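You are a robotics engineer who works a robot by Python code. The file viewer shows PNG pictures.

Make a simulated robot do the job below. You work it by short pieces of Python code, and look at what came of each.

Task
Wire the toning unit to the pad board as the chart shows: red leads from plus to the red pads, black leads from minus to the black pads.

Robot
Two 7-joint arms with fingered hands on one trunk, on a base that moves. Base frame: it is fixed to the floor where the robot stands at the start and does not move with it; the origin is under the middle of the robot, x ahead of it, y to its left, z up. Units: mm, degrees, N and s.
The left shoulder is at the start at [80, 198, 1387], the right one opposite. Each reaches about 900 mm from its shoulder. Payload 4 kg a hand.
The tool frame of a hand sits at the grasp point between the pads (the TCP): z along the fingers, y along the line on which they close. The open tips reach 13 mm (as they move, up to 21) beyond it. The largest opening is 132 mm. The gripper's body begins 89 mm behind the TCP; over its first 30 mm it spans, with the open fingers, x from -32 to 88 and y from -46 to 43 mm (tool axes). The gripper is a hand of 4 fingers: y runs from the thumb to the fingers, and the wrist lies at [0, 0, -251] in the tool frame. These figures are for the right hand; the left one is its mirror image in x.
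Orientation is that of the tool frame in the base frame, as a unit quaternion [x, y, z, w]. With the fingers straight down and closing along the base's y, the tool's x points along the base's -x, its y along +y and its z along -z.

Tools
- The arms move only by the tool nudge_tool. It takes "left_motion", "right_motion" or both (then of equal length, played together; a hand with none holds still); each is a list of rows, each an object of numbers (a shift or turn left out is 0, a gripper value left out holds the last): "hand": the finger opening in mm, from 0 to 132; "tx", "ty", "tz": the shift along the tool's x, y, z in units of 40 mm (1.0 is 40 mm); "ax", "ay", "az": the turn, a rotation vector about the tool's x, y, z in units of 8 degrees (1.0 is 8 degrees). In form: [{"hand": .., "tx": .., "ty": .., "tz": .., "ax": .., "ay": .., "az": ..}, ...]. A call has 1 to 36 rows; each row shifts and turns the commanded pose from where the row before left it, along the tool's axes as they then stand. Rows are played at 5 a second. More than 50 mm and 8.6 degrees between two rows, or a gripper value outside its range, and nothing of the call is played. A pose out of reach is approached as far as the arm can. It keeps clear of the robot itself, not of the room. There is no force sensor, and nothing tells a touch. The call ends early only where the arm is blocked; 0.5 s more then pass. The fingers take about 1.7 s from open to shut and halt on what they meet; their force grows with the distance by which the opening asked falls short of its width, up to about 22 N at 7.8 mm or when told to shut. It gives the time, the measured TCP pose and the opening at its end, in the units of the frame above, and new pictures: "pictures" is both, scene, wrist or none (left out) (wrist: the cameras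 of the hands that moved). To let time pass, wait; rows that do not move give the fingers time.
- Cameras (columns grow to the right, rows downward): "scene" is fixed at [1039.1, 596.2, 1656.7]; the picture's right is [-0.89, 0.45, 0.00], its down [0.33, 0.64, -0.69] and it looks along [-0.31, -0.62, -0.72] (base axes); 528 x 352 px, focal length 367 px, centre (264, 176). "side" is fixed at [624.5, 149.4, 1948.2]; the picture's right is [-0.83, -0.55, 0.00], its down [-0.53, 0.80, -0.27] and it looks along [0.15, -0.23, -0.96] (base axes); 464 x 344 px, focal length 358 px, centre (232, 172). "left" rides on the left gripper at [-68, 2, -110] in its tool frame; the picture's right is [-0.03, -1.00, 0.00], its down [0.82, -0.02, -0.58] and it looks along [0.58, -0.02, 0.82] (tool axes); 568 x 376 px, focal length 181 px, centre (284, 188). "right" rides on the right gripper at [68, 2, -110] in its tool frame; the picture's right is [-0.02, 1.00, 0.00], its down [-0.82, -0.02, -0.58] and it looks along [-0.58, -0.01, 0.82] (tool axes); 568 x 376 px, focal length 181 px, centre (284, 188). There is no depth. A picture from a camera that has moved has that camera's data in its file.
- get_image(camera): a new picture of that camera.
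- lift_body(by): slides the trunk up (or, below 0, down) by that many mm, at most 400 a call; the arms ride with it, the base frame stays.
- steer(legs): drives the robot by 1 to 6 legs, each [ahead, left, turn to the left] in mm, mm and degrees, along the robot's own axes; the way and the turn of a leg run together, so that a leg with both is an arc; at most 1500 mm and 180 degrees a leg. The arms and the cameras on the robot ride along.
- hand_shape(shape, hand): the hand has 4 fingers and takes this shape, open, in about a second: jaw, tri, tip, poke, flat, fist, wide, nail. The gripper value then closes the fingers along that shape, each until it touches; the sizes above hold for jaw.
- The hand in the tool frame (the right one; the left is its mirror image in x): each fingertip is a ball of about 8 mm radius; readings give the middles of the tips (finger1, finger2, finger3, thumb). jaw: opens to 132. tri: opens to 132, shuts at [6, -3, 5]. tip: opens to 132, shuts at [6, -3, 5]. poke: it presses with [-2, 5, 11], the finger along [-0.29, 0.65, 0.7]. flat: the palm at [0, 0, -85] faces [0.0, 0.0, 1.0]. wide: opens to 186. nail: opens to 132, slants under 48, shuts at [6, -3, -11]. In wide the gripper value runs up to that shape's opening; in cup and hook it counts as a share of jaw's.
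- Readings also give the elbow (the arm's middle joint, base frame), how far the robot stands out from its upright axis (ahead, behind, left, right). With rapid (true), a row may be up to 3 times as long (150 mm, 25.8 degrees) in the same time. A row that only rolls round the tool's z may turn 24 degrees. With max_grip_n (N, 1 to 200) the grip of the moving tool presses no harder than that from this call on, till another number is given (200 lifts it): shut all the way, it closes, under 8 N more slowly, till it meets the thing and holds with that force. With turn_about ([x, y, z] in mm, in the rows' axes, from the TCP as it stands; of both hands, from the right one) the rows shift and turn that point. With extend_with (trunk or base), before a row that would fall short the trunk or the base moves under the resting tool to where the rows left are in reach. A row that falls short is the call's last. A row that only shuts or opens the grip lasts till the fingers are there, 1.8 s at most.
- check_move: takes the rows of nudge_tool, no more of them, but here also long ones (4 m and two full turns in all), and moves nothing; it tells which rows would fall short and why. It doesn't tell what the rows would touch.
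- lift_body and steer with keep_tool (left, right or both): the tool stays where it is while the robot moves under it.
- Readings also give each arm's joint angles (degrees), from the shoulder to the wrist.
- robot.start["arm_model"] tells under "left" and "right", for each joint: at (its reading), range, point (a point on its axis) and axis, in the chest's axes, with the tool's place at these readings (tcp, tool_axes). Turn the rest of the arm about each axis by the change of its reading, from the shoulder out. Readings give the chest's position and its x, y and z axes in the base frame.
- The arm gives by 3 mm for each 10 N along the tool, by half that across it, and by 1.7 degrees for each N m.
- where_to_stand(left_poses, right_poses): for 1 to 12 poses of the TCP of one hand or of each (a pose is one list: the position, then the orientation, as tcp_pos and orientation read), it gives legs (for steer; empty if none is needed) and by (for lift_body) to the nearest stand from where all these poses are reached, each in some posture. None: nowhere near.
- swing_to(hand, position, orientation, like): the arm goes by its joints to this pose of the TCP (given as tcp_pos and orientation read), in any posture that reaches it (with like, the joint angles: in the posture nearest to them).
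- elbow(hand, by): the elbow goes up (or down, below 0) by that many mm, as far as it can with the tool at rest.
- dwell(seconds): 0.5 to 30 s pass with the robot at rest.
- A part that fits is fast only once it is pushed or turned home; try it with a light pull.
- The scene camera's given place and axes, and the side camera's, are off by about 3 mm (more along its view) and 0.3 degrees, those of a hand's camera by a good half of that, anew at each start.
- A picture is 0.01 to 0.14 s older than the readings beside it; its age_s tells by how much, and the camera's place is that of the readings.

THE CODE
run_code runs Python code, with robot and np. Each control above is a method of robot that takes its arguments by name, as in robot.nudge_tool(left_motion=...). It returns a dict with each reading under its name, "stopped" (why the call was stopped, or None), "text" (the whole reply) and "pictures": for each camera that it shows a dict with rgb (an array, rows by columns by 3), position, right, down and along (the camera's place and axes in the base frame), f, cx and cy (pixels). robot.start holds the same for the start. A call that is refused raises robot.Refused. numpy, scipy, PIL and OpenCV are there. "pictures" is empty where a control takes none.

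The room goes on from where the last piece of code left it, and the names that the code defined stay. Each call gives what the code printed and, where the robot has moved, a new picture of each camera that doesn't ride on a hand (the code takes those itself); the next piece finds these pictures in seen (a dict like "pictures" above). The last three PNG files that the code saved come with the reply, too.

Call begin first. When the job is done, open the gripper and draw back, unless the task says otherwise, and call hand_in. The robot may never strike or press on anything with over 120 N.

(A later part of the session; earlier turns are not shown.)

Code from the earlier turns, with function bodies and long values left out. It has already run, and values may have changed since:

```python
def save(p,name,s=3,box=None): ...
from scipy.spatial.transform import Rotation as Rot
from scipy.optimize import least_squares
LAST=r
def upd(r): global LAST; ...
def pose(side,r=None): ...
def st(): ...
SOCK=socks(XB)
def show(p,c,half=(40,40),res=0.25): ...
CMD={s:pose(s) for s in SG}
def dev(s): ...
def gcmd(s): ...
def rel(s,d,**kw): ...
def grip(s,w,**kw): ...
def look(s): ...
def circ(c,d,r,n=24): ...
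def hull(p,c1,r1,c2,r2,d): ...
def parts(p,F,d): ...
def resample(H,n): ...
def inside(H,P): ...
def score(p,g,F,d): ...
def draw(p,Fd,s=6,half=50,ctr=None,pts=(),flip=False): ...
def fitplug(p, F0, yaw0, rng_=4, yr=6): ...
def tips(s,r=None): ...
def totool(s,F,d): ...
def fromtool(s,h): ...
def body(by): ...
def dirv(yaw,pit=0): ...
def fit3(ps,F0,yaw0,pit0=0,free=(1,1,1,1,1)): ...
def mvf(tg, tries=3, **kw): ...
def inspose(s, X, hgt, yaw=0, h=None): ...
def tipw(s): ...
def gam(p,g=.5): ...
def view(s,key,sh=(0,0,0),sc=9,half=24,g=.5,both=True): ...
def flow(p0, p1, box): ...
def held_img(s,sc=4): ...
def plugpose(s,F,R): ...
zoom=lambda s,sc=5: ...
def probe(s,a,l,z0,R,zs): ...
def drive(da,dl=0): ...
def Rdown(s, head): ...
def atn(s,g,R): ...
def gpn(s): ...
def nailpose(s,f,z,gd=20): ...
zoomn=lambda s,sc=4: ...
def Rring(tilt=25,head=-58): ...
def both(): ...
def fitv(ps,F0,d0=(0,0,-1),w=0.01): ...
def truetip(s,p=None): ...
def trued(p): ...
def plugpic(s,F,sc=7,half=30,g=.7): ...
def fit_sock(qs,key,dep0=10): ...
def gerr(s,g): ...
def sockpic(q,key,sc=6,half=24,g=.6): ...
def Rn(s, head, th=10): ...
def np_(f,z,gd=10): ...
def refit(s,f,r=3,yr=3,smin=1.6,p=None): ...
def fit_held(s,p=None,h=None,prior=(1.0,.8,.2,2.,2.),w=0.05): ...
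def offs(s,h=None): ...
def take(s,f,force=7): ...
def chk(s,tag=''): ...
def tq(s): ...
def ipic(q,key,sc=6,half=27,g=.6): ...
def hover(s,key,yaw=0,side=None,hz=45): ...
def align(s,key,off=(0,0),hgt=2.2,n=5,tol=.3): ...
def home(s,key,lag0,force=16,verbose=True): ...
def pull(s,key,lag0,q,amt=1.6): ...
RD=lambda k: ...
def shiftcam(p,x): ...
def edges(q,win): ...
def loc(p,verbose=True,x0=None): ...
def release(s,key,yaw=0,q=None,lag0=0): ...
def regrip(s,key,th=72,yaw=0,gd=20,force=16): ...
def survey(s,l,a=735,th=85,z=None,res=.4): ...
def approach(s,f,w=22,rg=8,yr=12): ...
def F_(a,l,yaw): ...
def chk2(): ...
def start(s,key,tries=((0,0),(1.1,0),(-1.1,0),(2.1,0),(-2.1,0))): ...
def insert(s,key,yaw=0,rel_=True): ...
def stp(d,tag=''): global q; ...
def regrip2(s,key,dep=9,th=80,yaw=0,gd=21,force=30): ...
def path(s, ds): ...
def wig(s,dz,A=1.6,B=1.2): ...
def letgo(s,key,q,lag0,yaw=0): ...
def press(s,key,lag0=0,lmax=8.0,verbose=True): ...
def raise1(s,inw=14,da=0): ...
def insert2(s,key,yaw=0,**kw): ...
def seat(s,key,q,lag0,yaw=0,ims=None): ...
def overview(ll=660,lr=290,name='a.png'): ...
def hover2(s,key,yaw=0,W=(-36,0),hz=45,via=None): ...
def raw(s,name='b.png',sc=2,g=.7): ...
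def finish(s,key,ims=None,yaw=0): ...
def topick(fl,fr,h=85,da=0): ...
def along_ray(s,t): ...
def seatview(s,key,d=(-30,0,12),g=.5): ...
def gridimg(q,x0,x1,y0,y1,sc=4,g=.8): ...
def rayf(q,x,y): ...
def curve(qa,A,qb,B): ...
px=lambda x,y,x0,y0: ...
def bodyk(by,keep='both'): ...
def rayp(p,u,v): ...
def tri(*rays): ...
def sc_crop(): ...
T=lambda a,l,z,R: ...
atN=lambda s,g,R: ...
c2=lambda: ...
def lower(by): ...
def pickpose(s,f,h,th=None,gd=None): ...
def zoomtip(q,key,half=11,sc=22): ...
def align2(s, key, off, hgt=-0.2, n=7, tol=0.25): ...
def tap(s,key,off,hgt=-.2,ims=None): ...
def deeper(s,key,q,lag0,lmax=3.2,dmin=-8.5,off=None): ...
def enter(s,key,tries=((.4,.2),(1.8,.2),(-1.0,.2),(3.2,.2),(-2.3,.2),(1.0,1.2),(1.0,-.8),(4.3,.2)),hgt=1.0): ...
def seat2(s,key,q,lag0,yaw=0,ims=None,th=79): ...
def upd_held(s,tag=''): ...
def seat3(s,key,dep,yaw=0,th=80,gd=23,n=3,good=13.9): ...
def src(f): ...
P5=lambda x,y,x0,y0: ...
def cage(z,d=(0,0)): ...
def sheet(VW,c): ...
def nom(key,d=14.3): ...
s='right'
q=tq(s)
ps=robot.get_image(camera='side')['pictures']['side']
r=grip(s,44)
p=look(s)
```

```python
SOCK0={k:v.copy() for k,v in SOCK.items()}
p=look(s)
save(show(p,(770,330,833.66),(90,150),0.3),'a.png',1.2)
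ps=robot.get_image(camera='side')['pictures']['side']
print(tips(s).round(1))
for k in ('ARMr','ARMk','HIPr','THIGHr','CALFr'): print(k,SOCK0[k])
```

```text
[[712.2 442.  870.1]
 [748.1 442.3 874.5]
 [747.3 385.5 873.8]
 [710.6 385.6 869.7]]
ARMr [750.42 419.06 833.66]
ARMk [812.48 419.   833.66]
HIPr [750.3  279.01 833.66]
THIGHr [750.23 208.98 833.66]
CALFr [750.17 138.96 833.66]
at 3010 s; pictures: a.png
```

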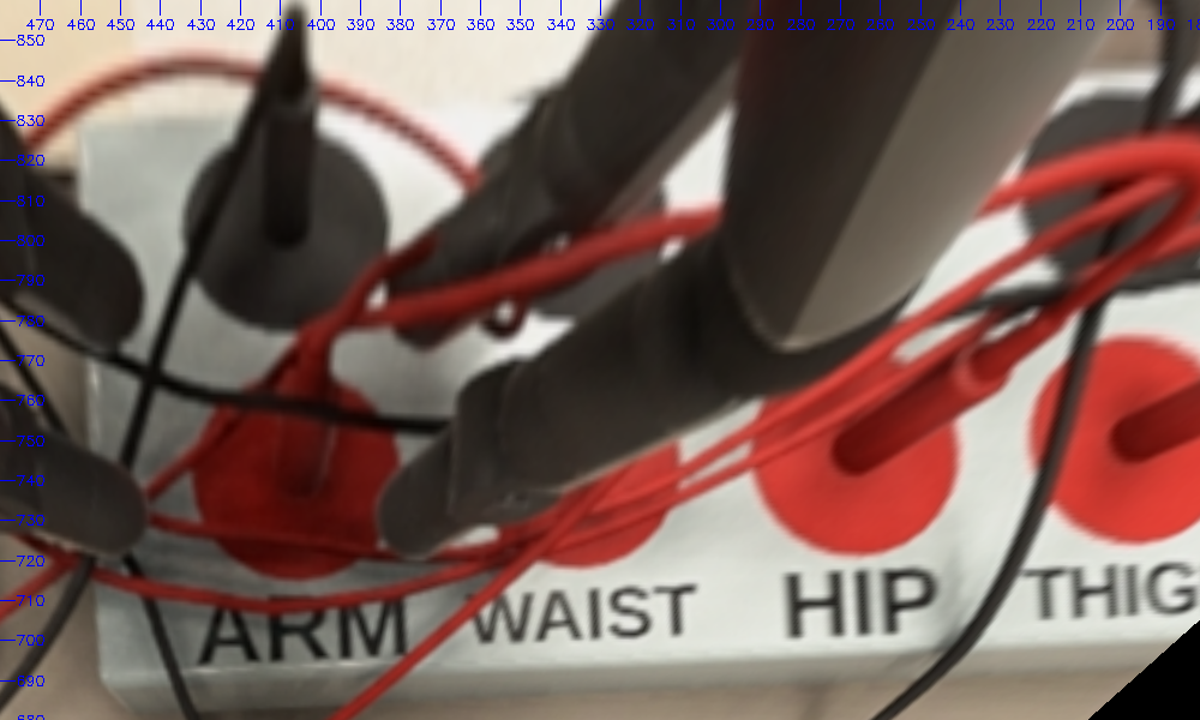

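```python
Rh=CMD[s][1]
def tipR(): return tips(s)[2]
def shot(): 
    p=look(s);return gridimg(p,240,370,125,235,sc=4,g=.55)
ims=[]
upd(robot.nudge_tool(right_motion=[{'hand':38},{'hand':33},{'hand':28}]));rel(s,[0,-4,0],step=3);print(tipR().round(1),dev(s)[:3]);ims.append(shot())
for tgt in ((736,387,875),(727,391,875)):
    rel(s,np.array(tgt)-tipR(),step=3);print(tipR().round(1),dev(s)[:3]);ims.append(shot())
save(np.hstack(ims),'a.png',1);raw(s)
```

```text
[747.8 388.9 873.5] [0.46 0.42 1.8 ]
[734.9 386.7 875.1] [ 0.24 -0.46 -0.34]
[727.2 389.8 876.3] [ 1.34  0.09 -0.27]
at 3014 s; pictures: scene, side, a.png, b.png
```

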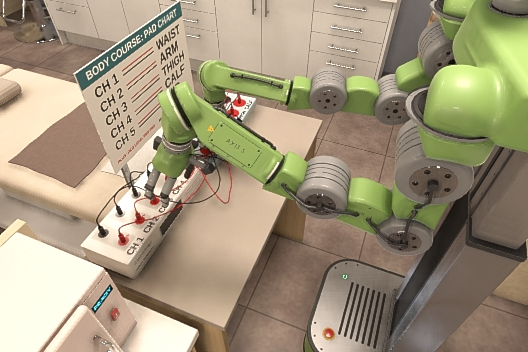

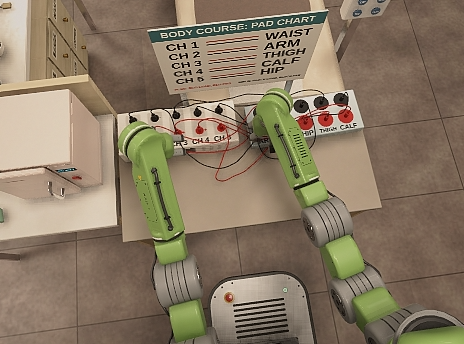

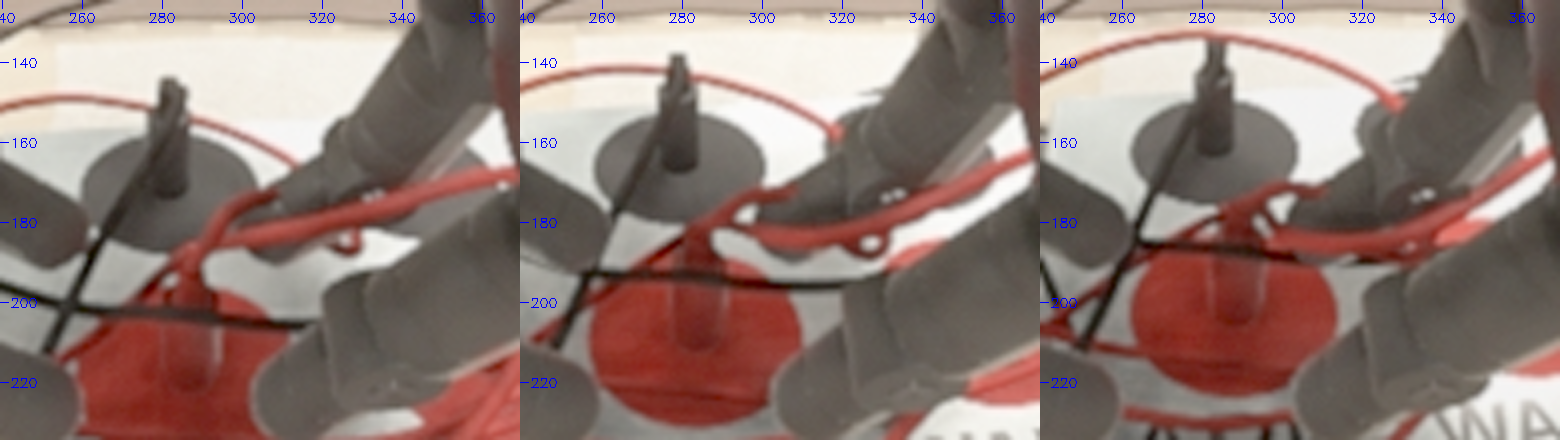

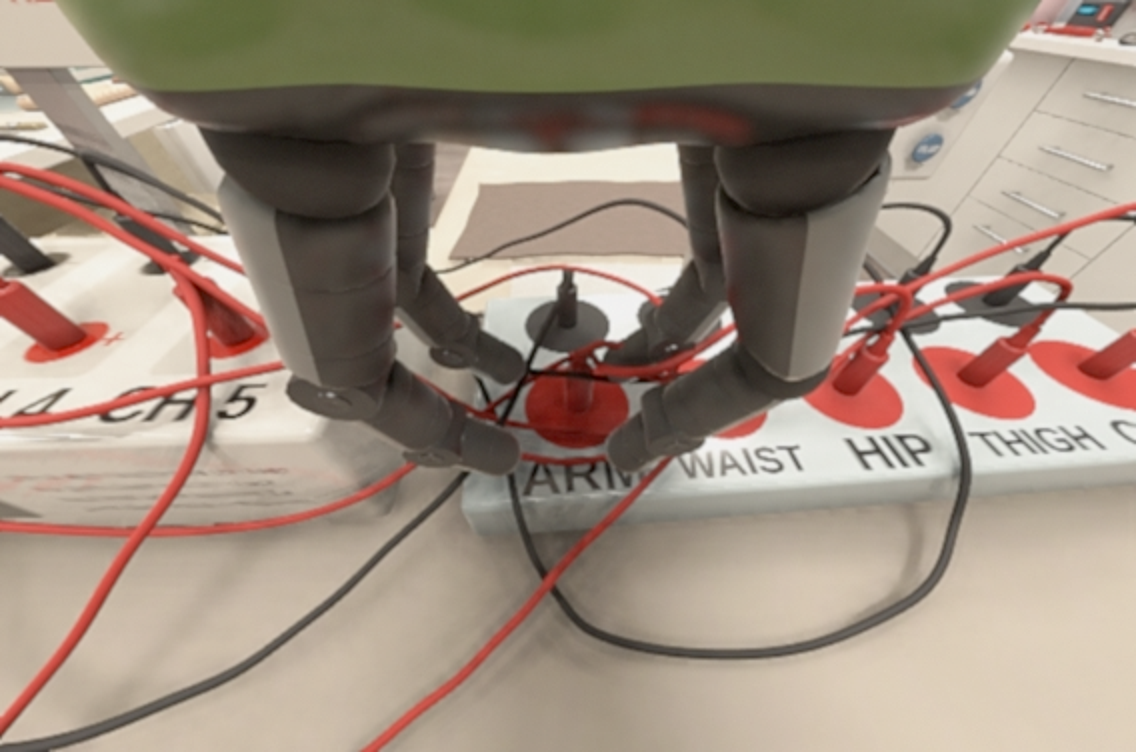

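```python
ims=[]
for tgt in ((720,399,875),(717,409,875),(713,411,875)):
    rel(s,np.array(tgt)-tipR(),step=3);print(tipR().round(1),dev(s)[:3]);p=look(s);ims.append(gridimg(p,255,355,135,215,sc=5,g=.55))
save(np.hstack(ims),'a.png',1);raw(s)
```

```text
[720. 399. 875.] [ 1.77 -2.   -0.23]
[717.9 408.  873.2] [ 2.44 -2.02  0.77]
[712.2 413.1 876.4] [ 3.17 -2.99 -0.23]
at 3018 s; pictures: scene, side, a.png, b.png
```

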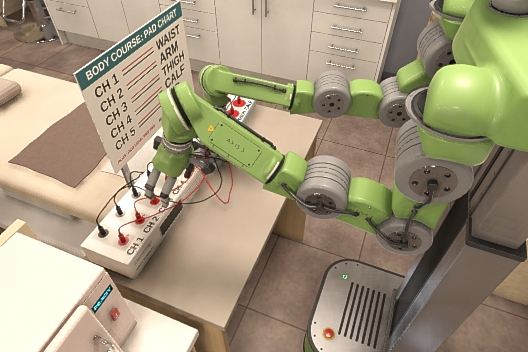

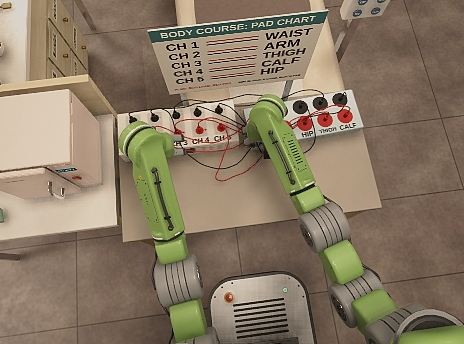

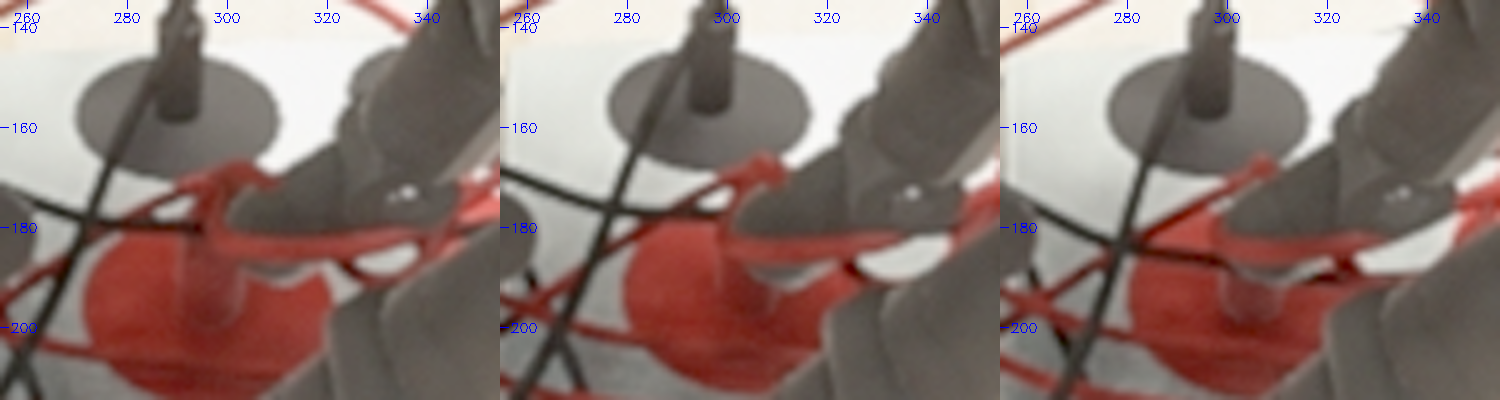

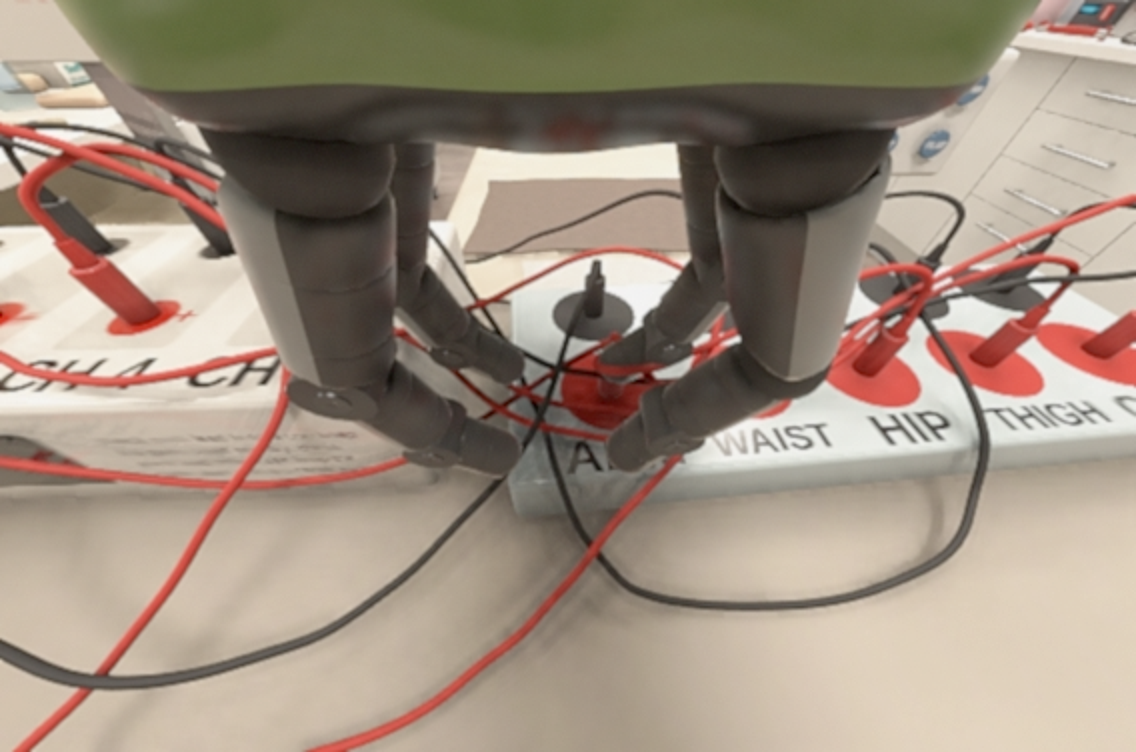

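```python
p0=look(s)
rel(s,[5,-3,0],step=3);print(tipR().round(1),dev(s)[:3]);p=look(s)
save(np.hstack([gridimg(p0,270,360,140,210,sc=8,g=.55),gridimg(p,270,360,140,210,sc=8,g=.55)]),'a.png',1)
save(show(p,(760,330,833.66),(90,150),0.3),'b.png',1.2)
```

```text
[717.1 410.9 877.4] [ 0.94 -1.07  0.07]
at 3019 s; pictures: scene, side, a.png, b.png
```

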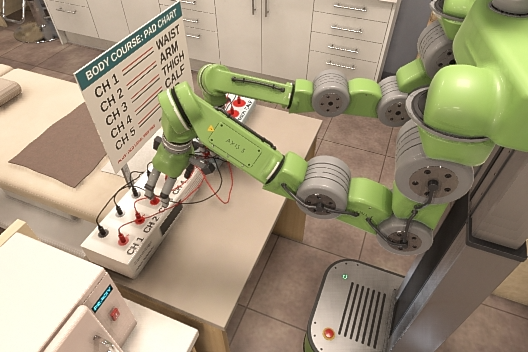

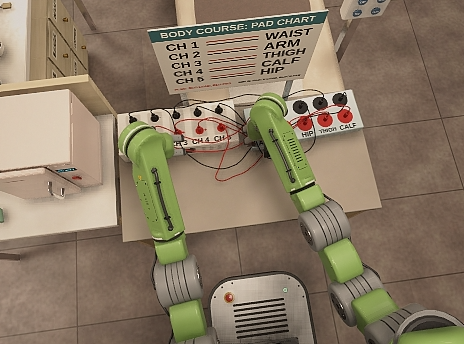

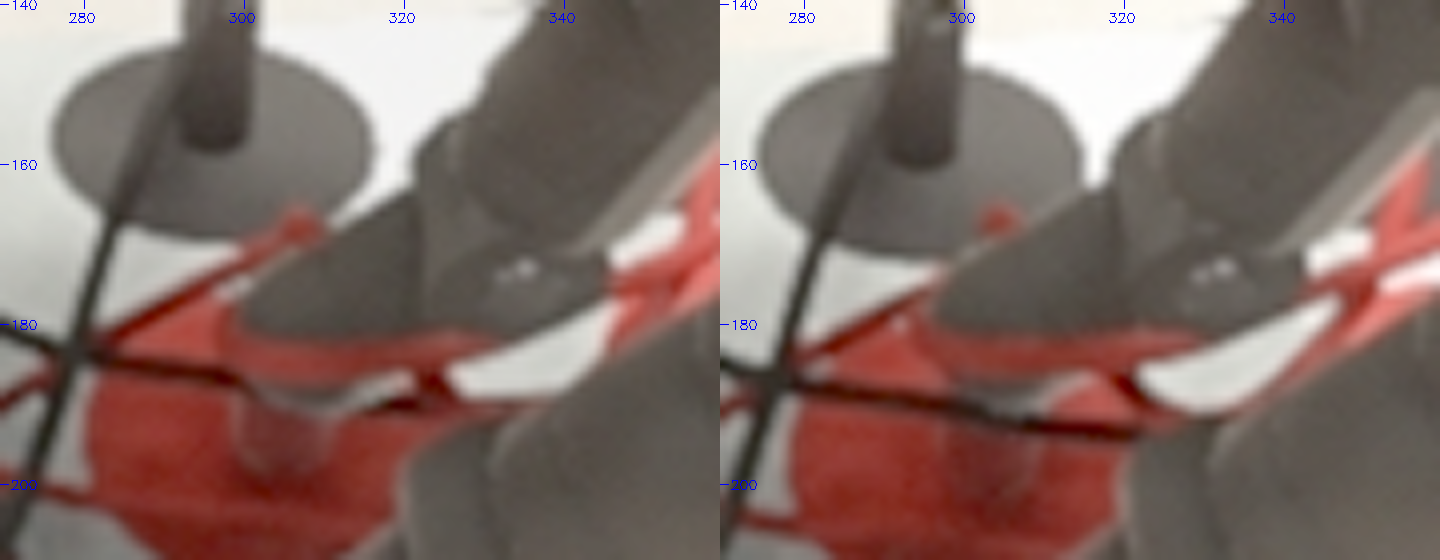

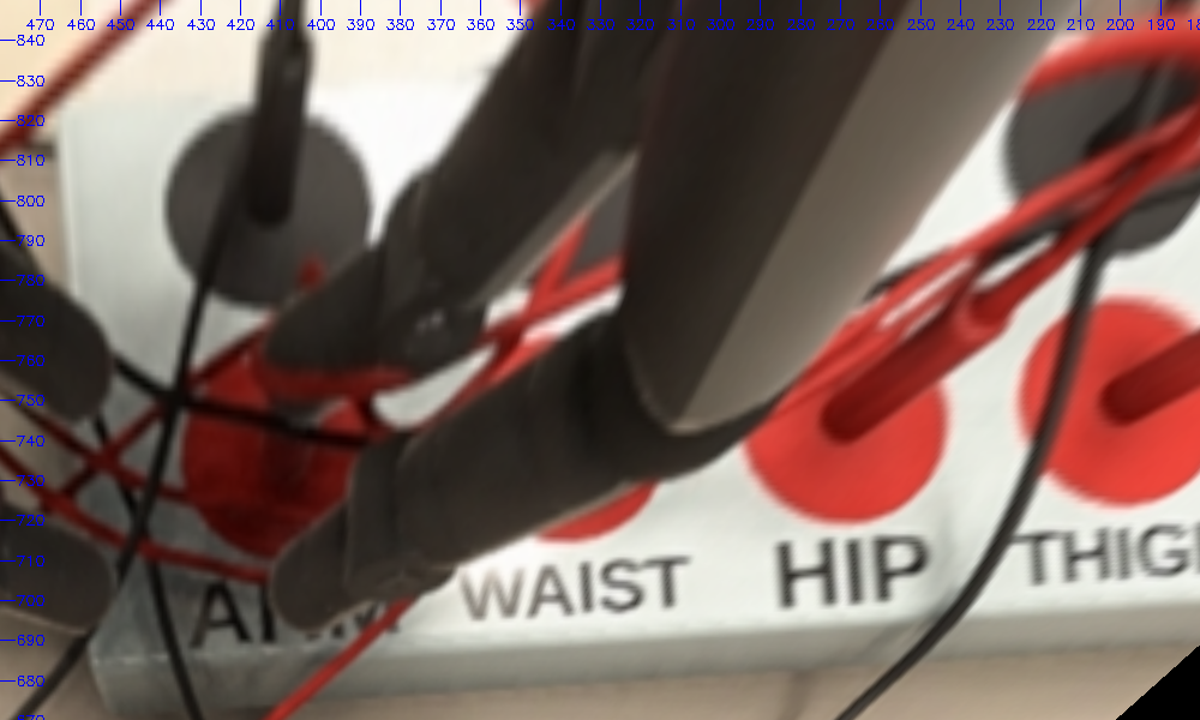

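```python
ims=[]
for tgt in ((718,400,876),(722,391,876)):
    rel(s,np.array(tgt)-tipR(),step=3);print(tipR().round(1),dev(s)[:3]);p=look(s);ims.append(gridimg(p,260,360,135,215,sc=7,g=.55))
save(np.hstack(ims),'a.png',1);raw(s)
```

```text
[718.4 399.6 874.5] [ 0.23  2.41 -0.53]
[722. 391. 876.] [2.04 1.25 0.11]
at 3022 s; pictures: scene, side, a.png, b.png
```

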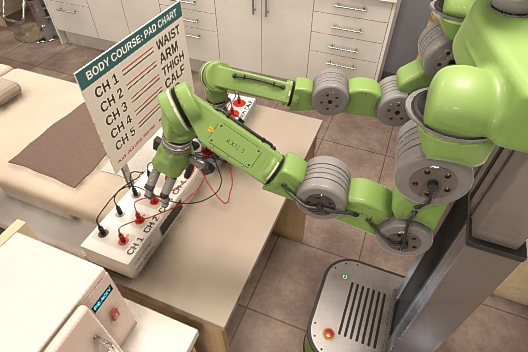

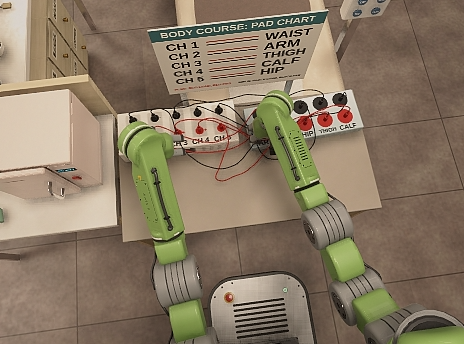

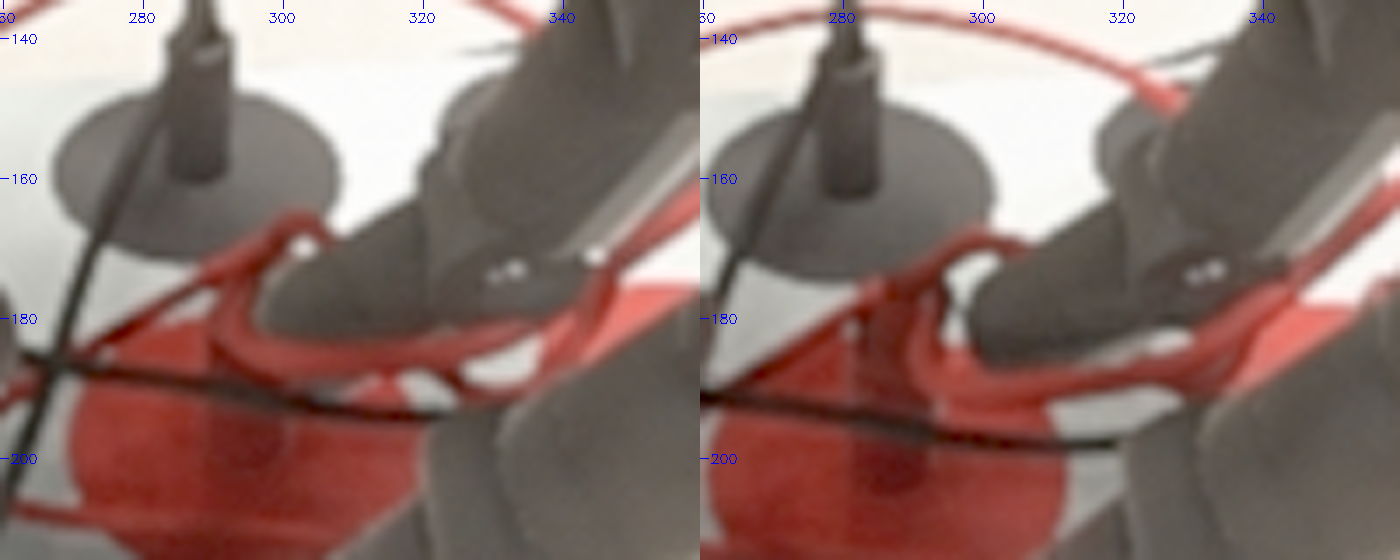

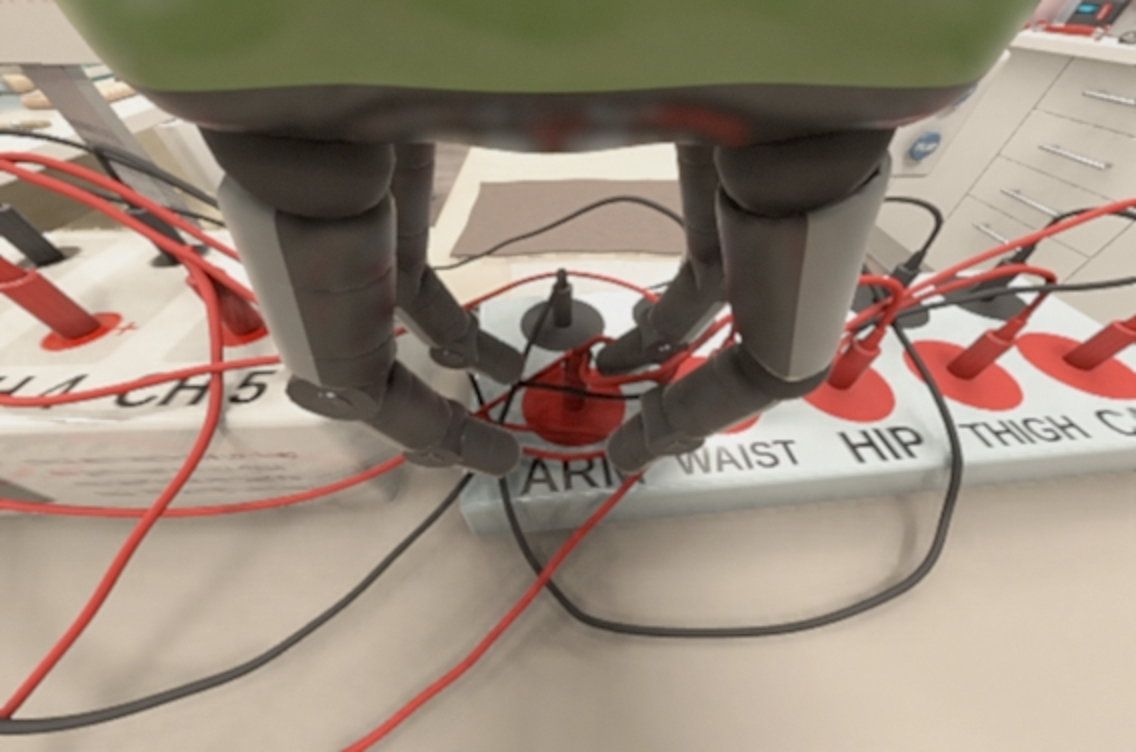

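```python
ims=[]
for tgt in ((733,390,877),(745,391,878),(754,394,879),(759,397,879)):
    rel(s,np.array(tgt)-tipR(),step=3);print(tipR().round(1),dev(s)[:3]);p=look(s);ims.append(gridimg(p,265,355,145,225,sc=8,g=.55))
save(np.vstack([np.hstack(ims[:2]),np.hstack(ims[2:])]),'a.png',1);raw(s)
```

```text
[732.6 387.4 877.2] [ 0.56  0.86 -1.19]
[746.3 393.4 877.9] [ 0.85 -0.29 -0.53]
[753.  394.4 880.1] [ 0.14  1.01 -2.29]
[759. 397. 879.] [ 1.23  0.97 -1.7 ]
at 3027 s; pictures: scene, side, a.png, b.png
```

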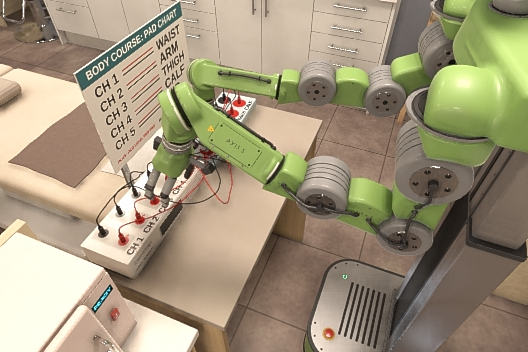

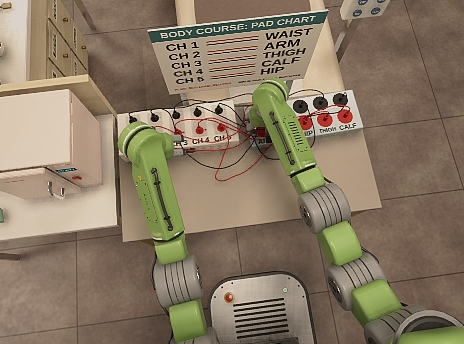

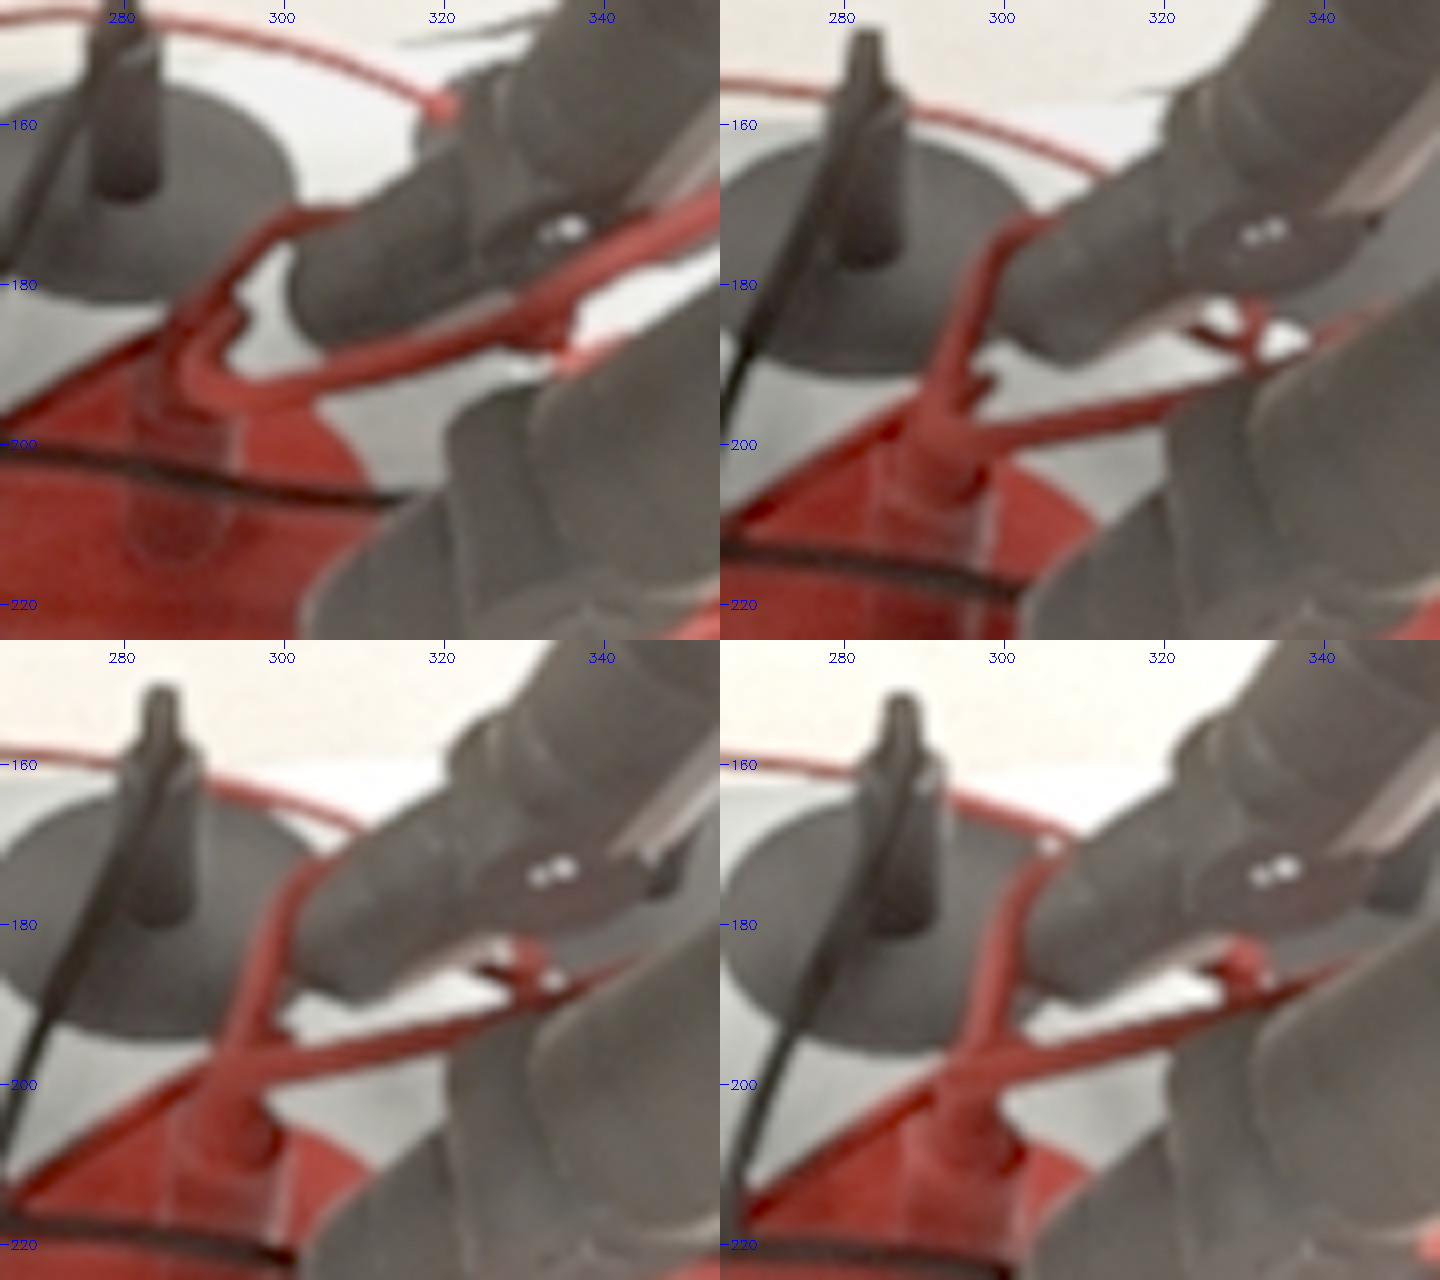

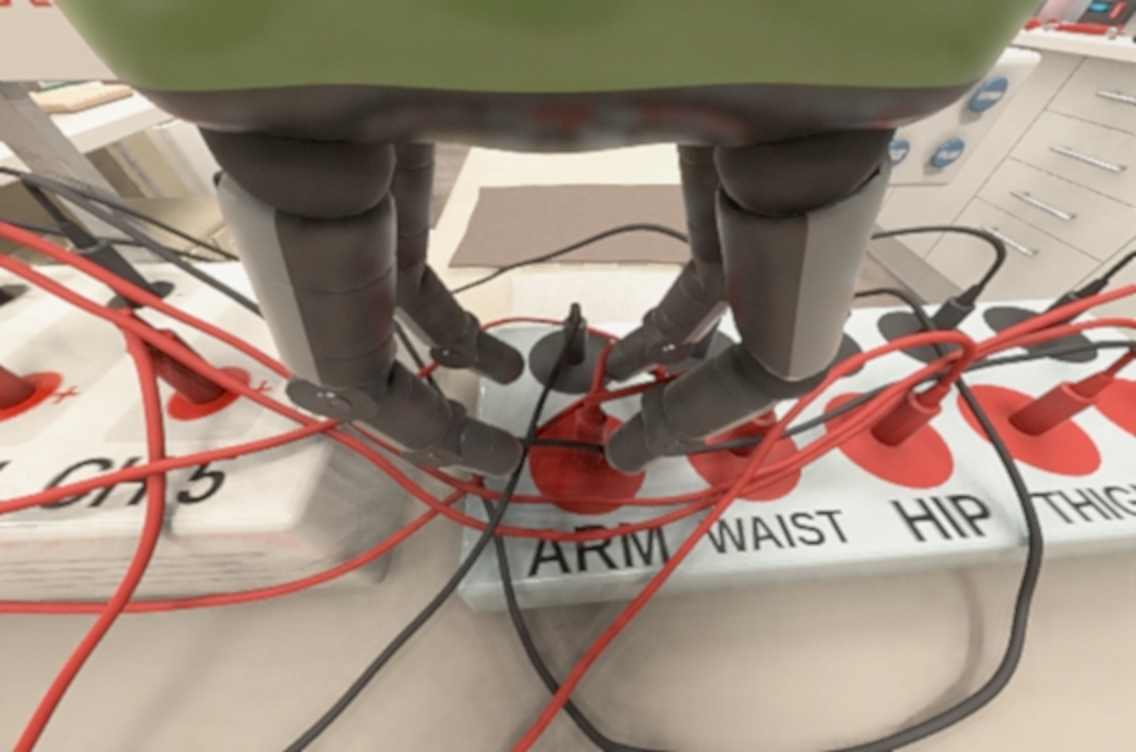

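```python
ims=[]
for tgt in ((744,397,879),(740,400,884),(738,402,889),(737,403,893)):
    rel(s,np.array(tgt)-tipR(),step=3);print(tipR().round(1),dev(s)[:3]);p=look(s);ims.append(gridimg(p,265,355,145,225,sc=8,g=.55))
    if dev(s)[2]<-3.5: break
while len(ims)<4: ims.append(ims[0]*0)
save(np.vstack([np.hstack(ims[:2]),np.hstack(ims[2:])]),'a.png',1);raw(s)
```

```text
[744. 397. 879.] [ 2.97  0.04 -0.9 ]
[740.6 396.6 881.9] [ 1.28  1.32 -1.5 ]
[737.7 401.5 887.7] [ 1.76  0.3  -4.53]
at 3030 s; pictures: scene, side, a.png, b.png
```

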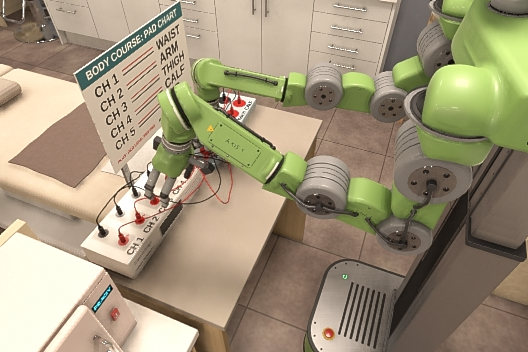

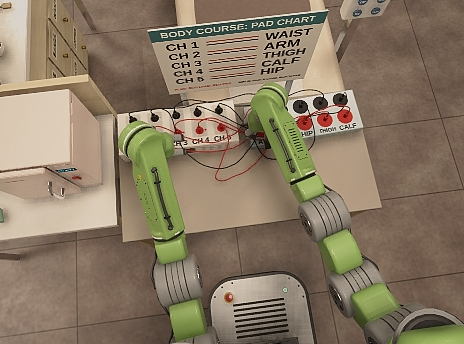

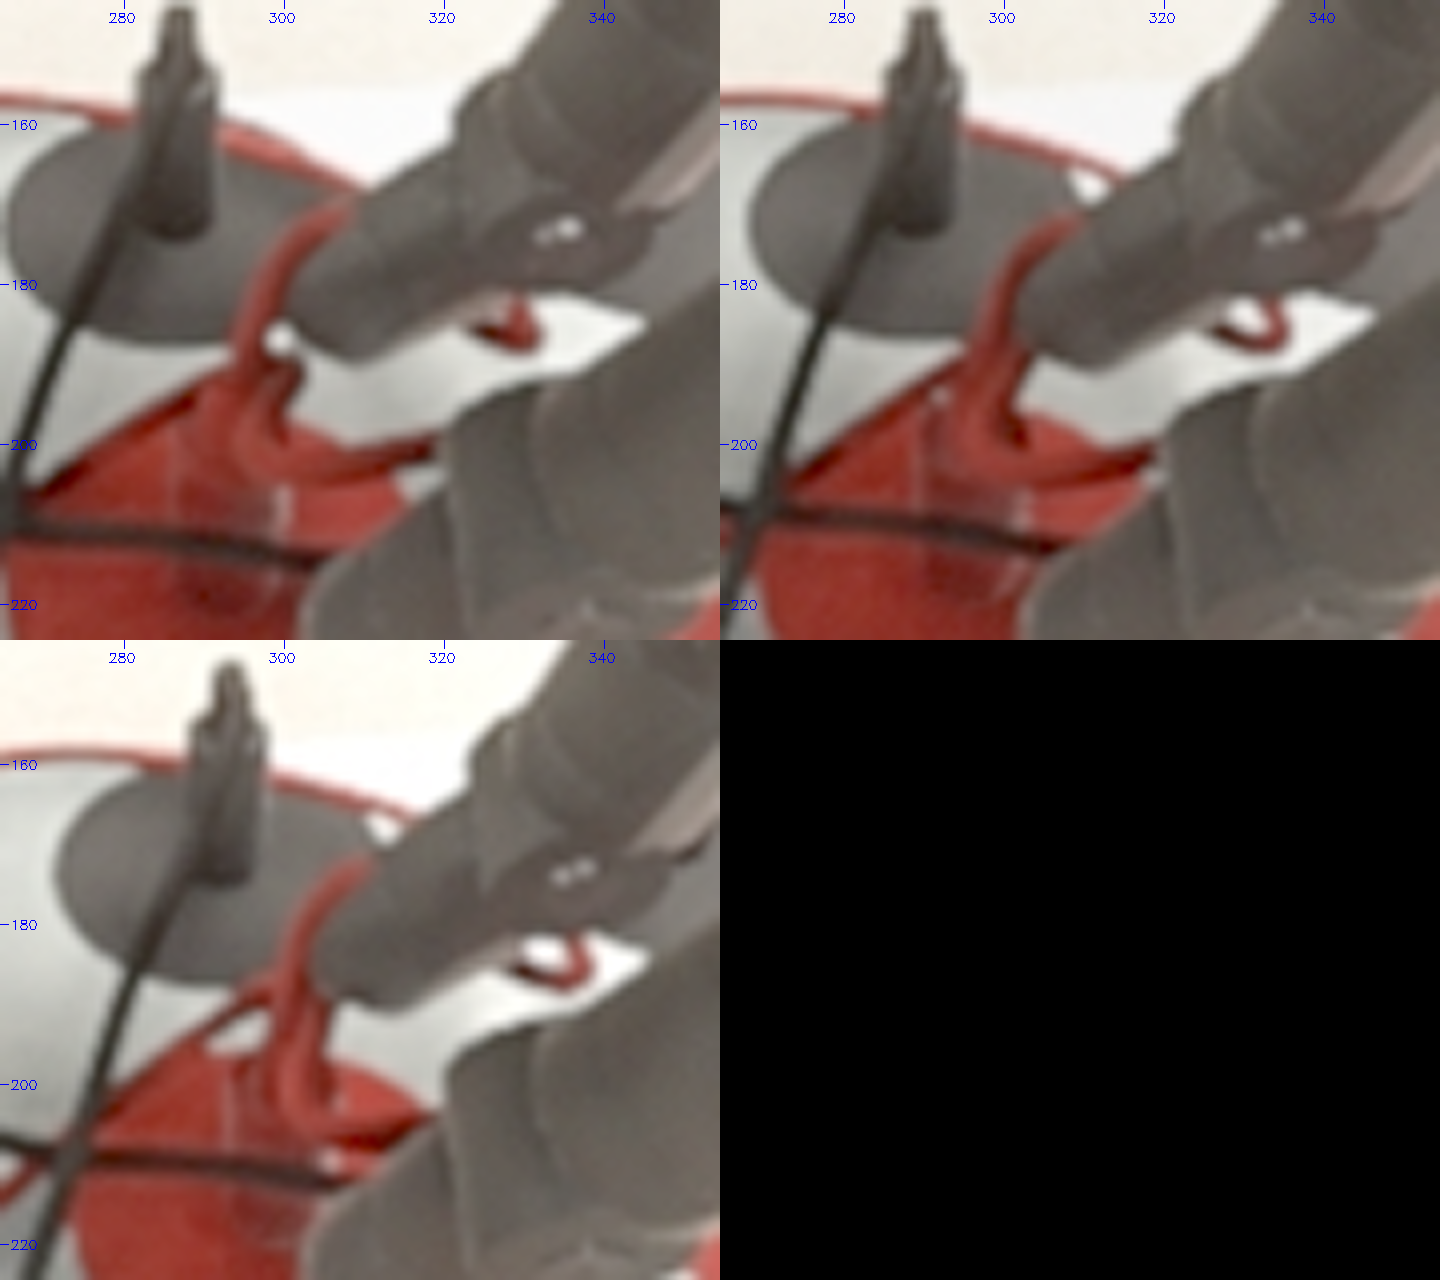

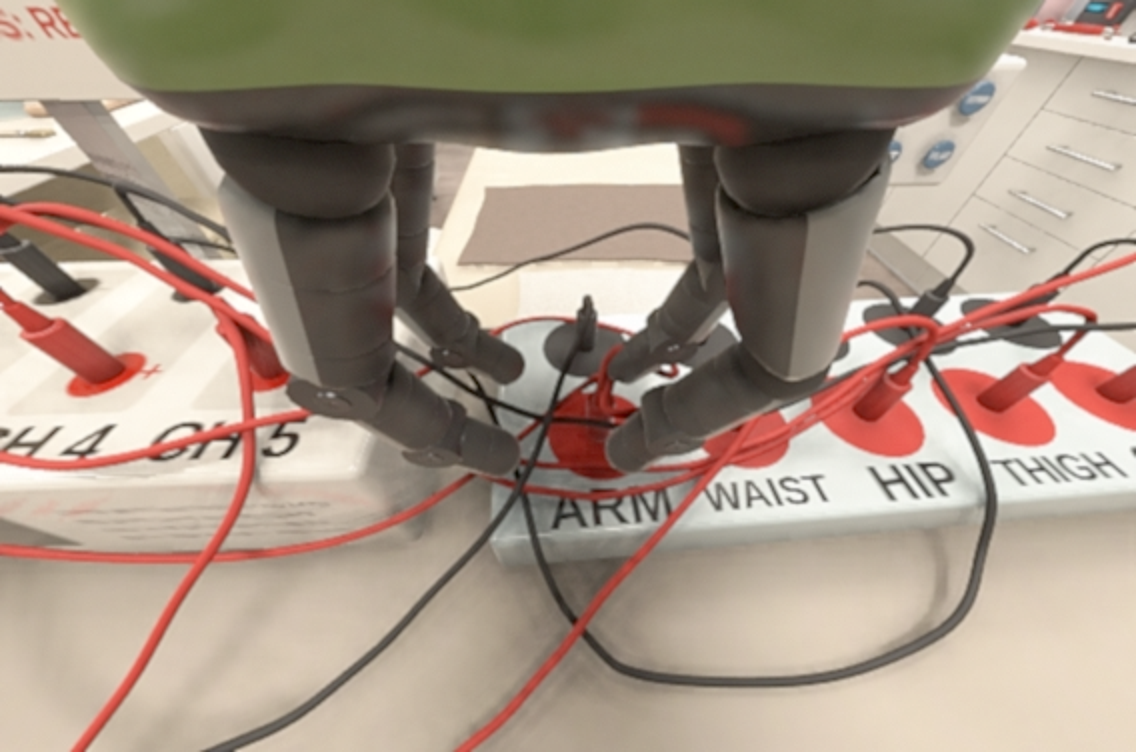

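```python
rel(s,[4,-3,-12],step=4);print(tipR().round(1),dev(s)[:3])
def boardfit(p,x0=None,verbose=True):
    # rigid move of the pad board (da,dl,yaw about its middle) from the disc edges
    C0=np.array([781.,279,0]);x=np.array(BX if x0 is None else x0,float);keys=[k for k in SOCK0 if not k.startswith('U')]
    def place(x):
        Rz=Rot.from_euler('z',x[2],degrees=True)
        return {k:C0+Rz.apply(SOCK0[k]-C0)+[x[0],x[1],0] for k in keys}
    for win in (7,5,3.5):
        SOCK.update(place(x));ob=[(k,uv) for k,uv in edges(p,win) if k in keys]
        if len(ob)<2: print('few discs');return None
        XS=[]
        for k,uv in ob:
            d=p['along']+np.outer((uv[:,0]-p['cx'])/p['f'],p['right'])+np.outer((uv[:,1]-p['cy'])/p['f'],p['down']);t=(SOCK0[k][2]-p['position'][2])/d[:,2];XS.append(p['position']+d*t[:,None])
        f=lambda y:np.concatenate([np.linalg.norm((X-place(y)[k])[:,:2],axis=1)-RD(k) for (k,uv),X in zip(ob,XS)])
        r=least_squares(f,x,loss='soft_l1',f_scale=.5);x=r.x
    SOCK.update(place(x));BX[:]=x
    if verbose: print('  board',x.round(1),'ARMr',SOCK['ARMr'][:2].round(1),[(k,len(uv)) for k,uv in ob],'res',np.median(np.abs(r.fun)).round(2))
    return x
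BX=np.array([-5.,-8,3.7])
p=look(s);boardfit(p);raw(s);save(gridimg(p,245,355,140,240,sc=8,g=.55),'a.png',1)
```

```text
[742.2 404.  880.6] [ 1.98 -2.22  1.47]
  board [-5.3 -6.5  2.8] ARMr [738.2 410.8] [('ARMr', 20), ('ARMk', 18), ('HIPr', 25), ('THIGHr', 34)] res 0.3
at 3032 s; pictures: scene, side, b.png, a.png
```

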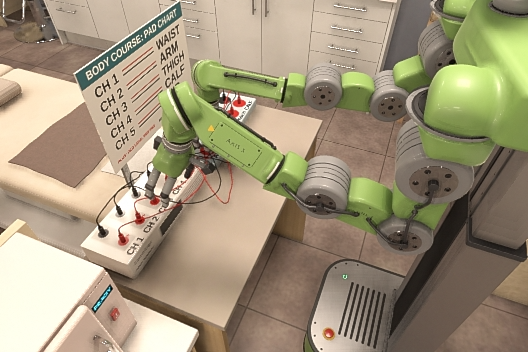

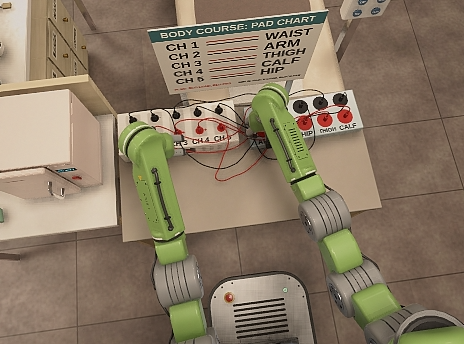

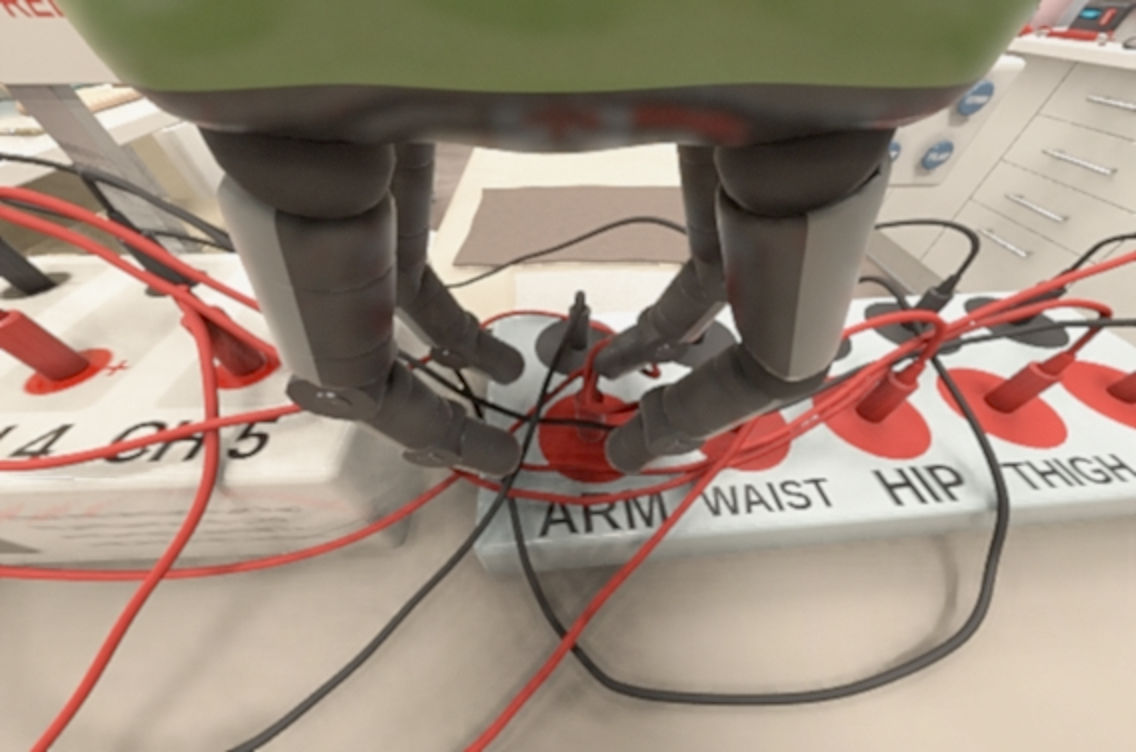

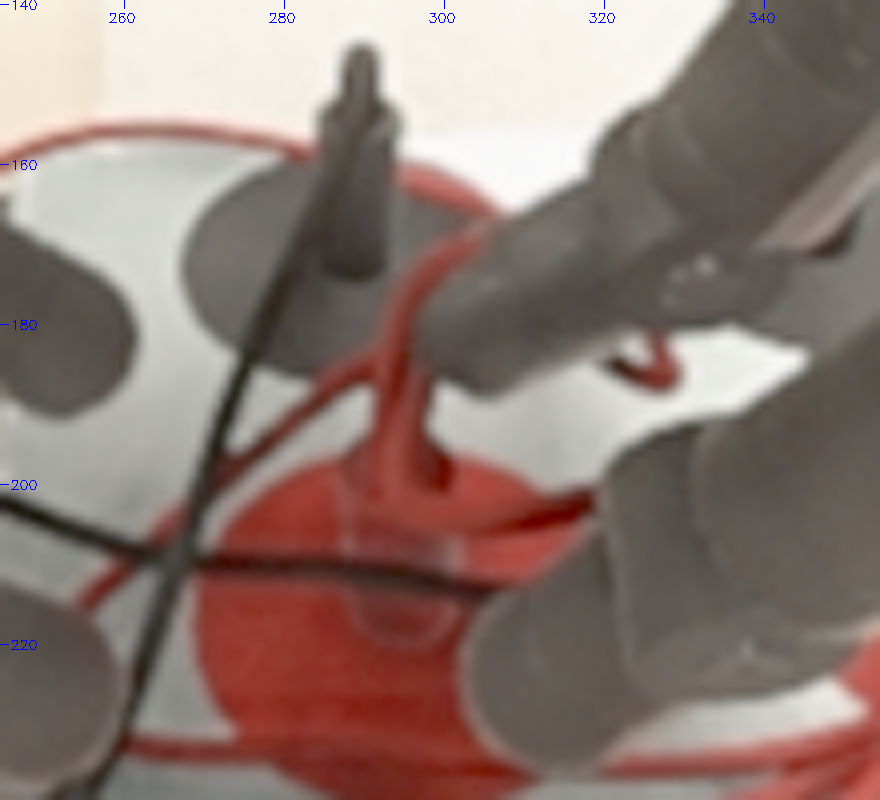

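```python
ims=[]
rel(s,np.array((755,401,877))-tipR(),step=3)
grip(s,12);print(tipR().round(1))
for tgt in ((756,413,872),(755,421,868),(755,426,867),(755,431,867)):
    rel(s,np.array(tgt)-tipR(),step=3);print(tipR().round(1),dev(s)[:3],LAST[s+'_fingertips'][2]);p=look(s);boardfit(p);ims.append(gridimg(p,255,345,140,220,sc=8,g=.55))
    if np.abs(dev(s)[:3]).max()>4: break
while len(ims)<4: ims.append(ims[0]*0)
save(np.vstack([np.hstack(ims[:2]),np.hstack(ims[2:])]),'a.png',1);raw(s)
```

```text
[753.8 407.  874.8]
[756.8 411.4 872.9] [ 0.8  -0.27  1.62] [-18.3, -14.9, 3.8]
  board [-4.4 -8.1  2.9] ARMr [738.9 409.2] [('ARMr', 20), ('ARMk', 20), ('WAISTr', 18), ('HIPr', 30), ('THIGHr', 32)] res 0.3
[754.1 422.  866.8] [1.19 1.01 0.23] [-17.3, -13.9, 4.9]
  board [-3.8 -9.   3.1] ARMr [739.1 408.2] [('ARMr', 24), ('ARMk', 16), ('WAISTr', 19), ('HIPr', 27), ('THIGHr', 18)] res 0.49
[755.9 424.8 865.9] [ 0.96 -0.74 -0.29] [-18.1, -15.1, 6.1]
  board [-3.4 -9.4  3.1] ARMr [739.5 407.8] [('ARMr', 20), ('ARMk', 14), ('WAISTr', 19), ('HIPr', 25), ('HIPk', 14), ('THIGHr', 16)] res 0.49
[753.8 432.9 868. ] [ 0.99  1.78 -0.58] [-17.0, -13.2, 5.0]
  board [ -4.5 -10.9   2.8] ARMr [739.  406.4] [('ARMr', 15), ('ARMk', 15), ('WAISTr', 21), ('HIPr', 24), ('HIPk', 19)] res 0.31
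at 3039 s; pictures: scene, side, a.png, b.png
```

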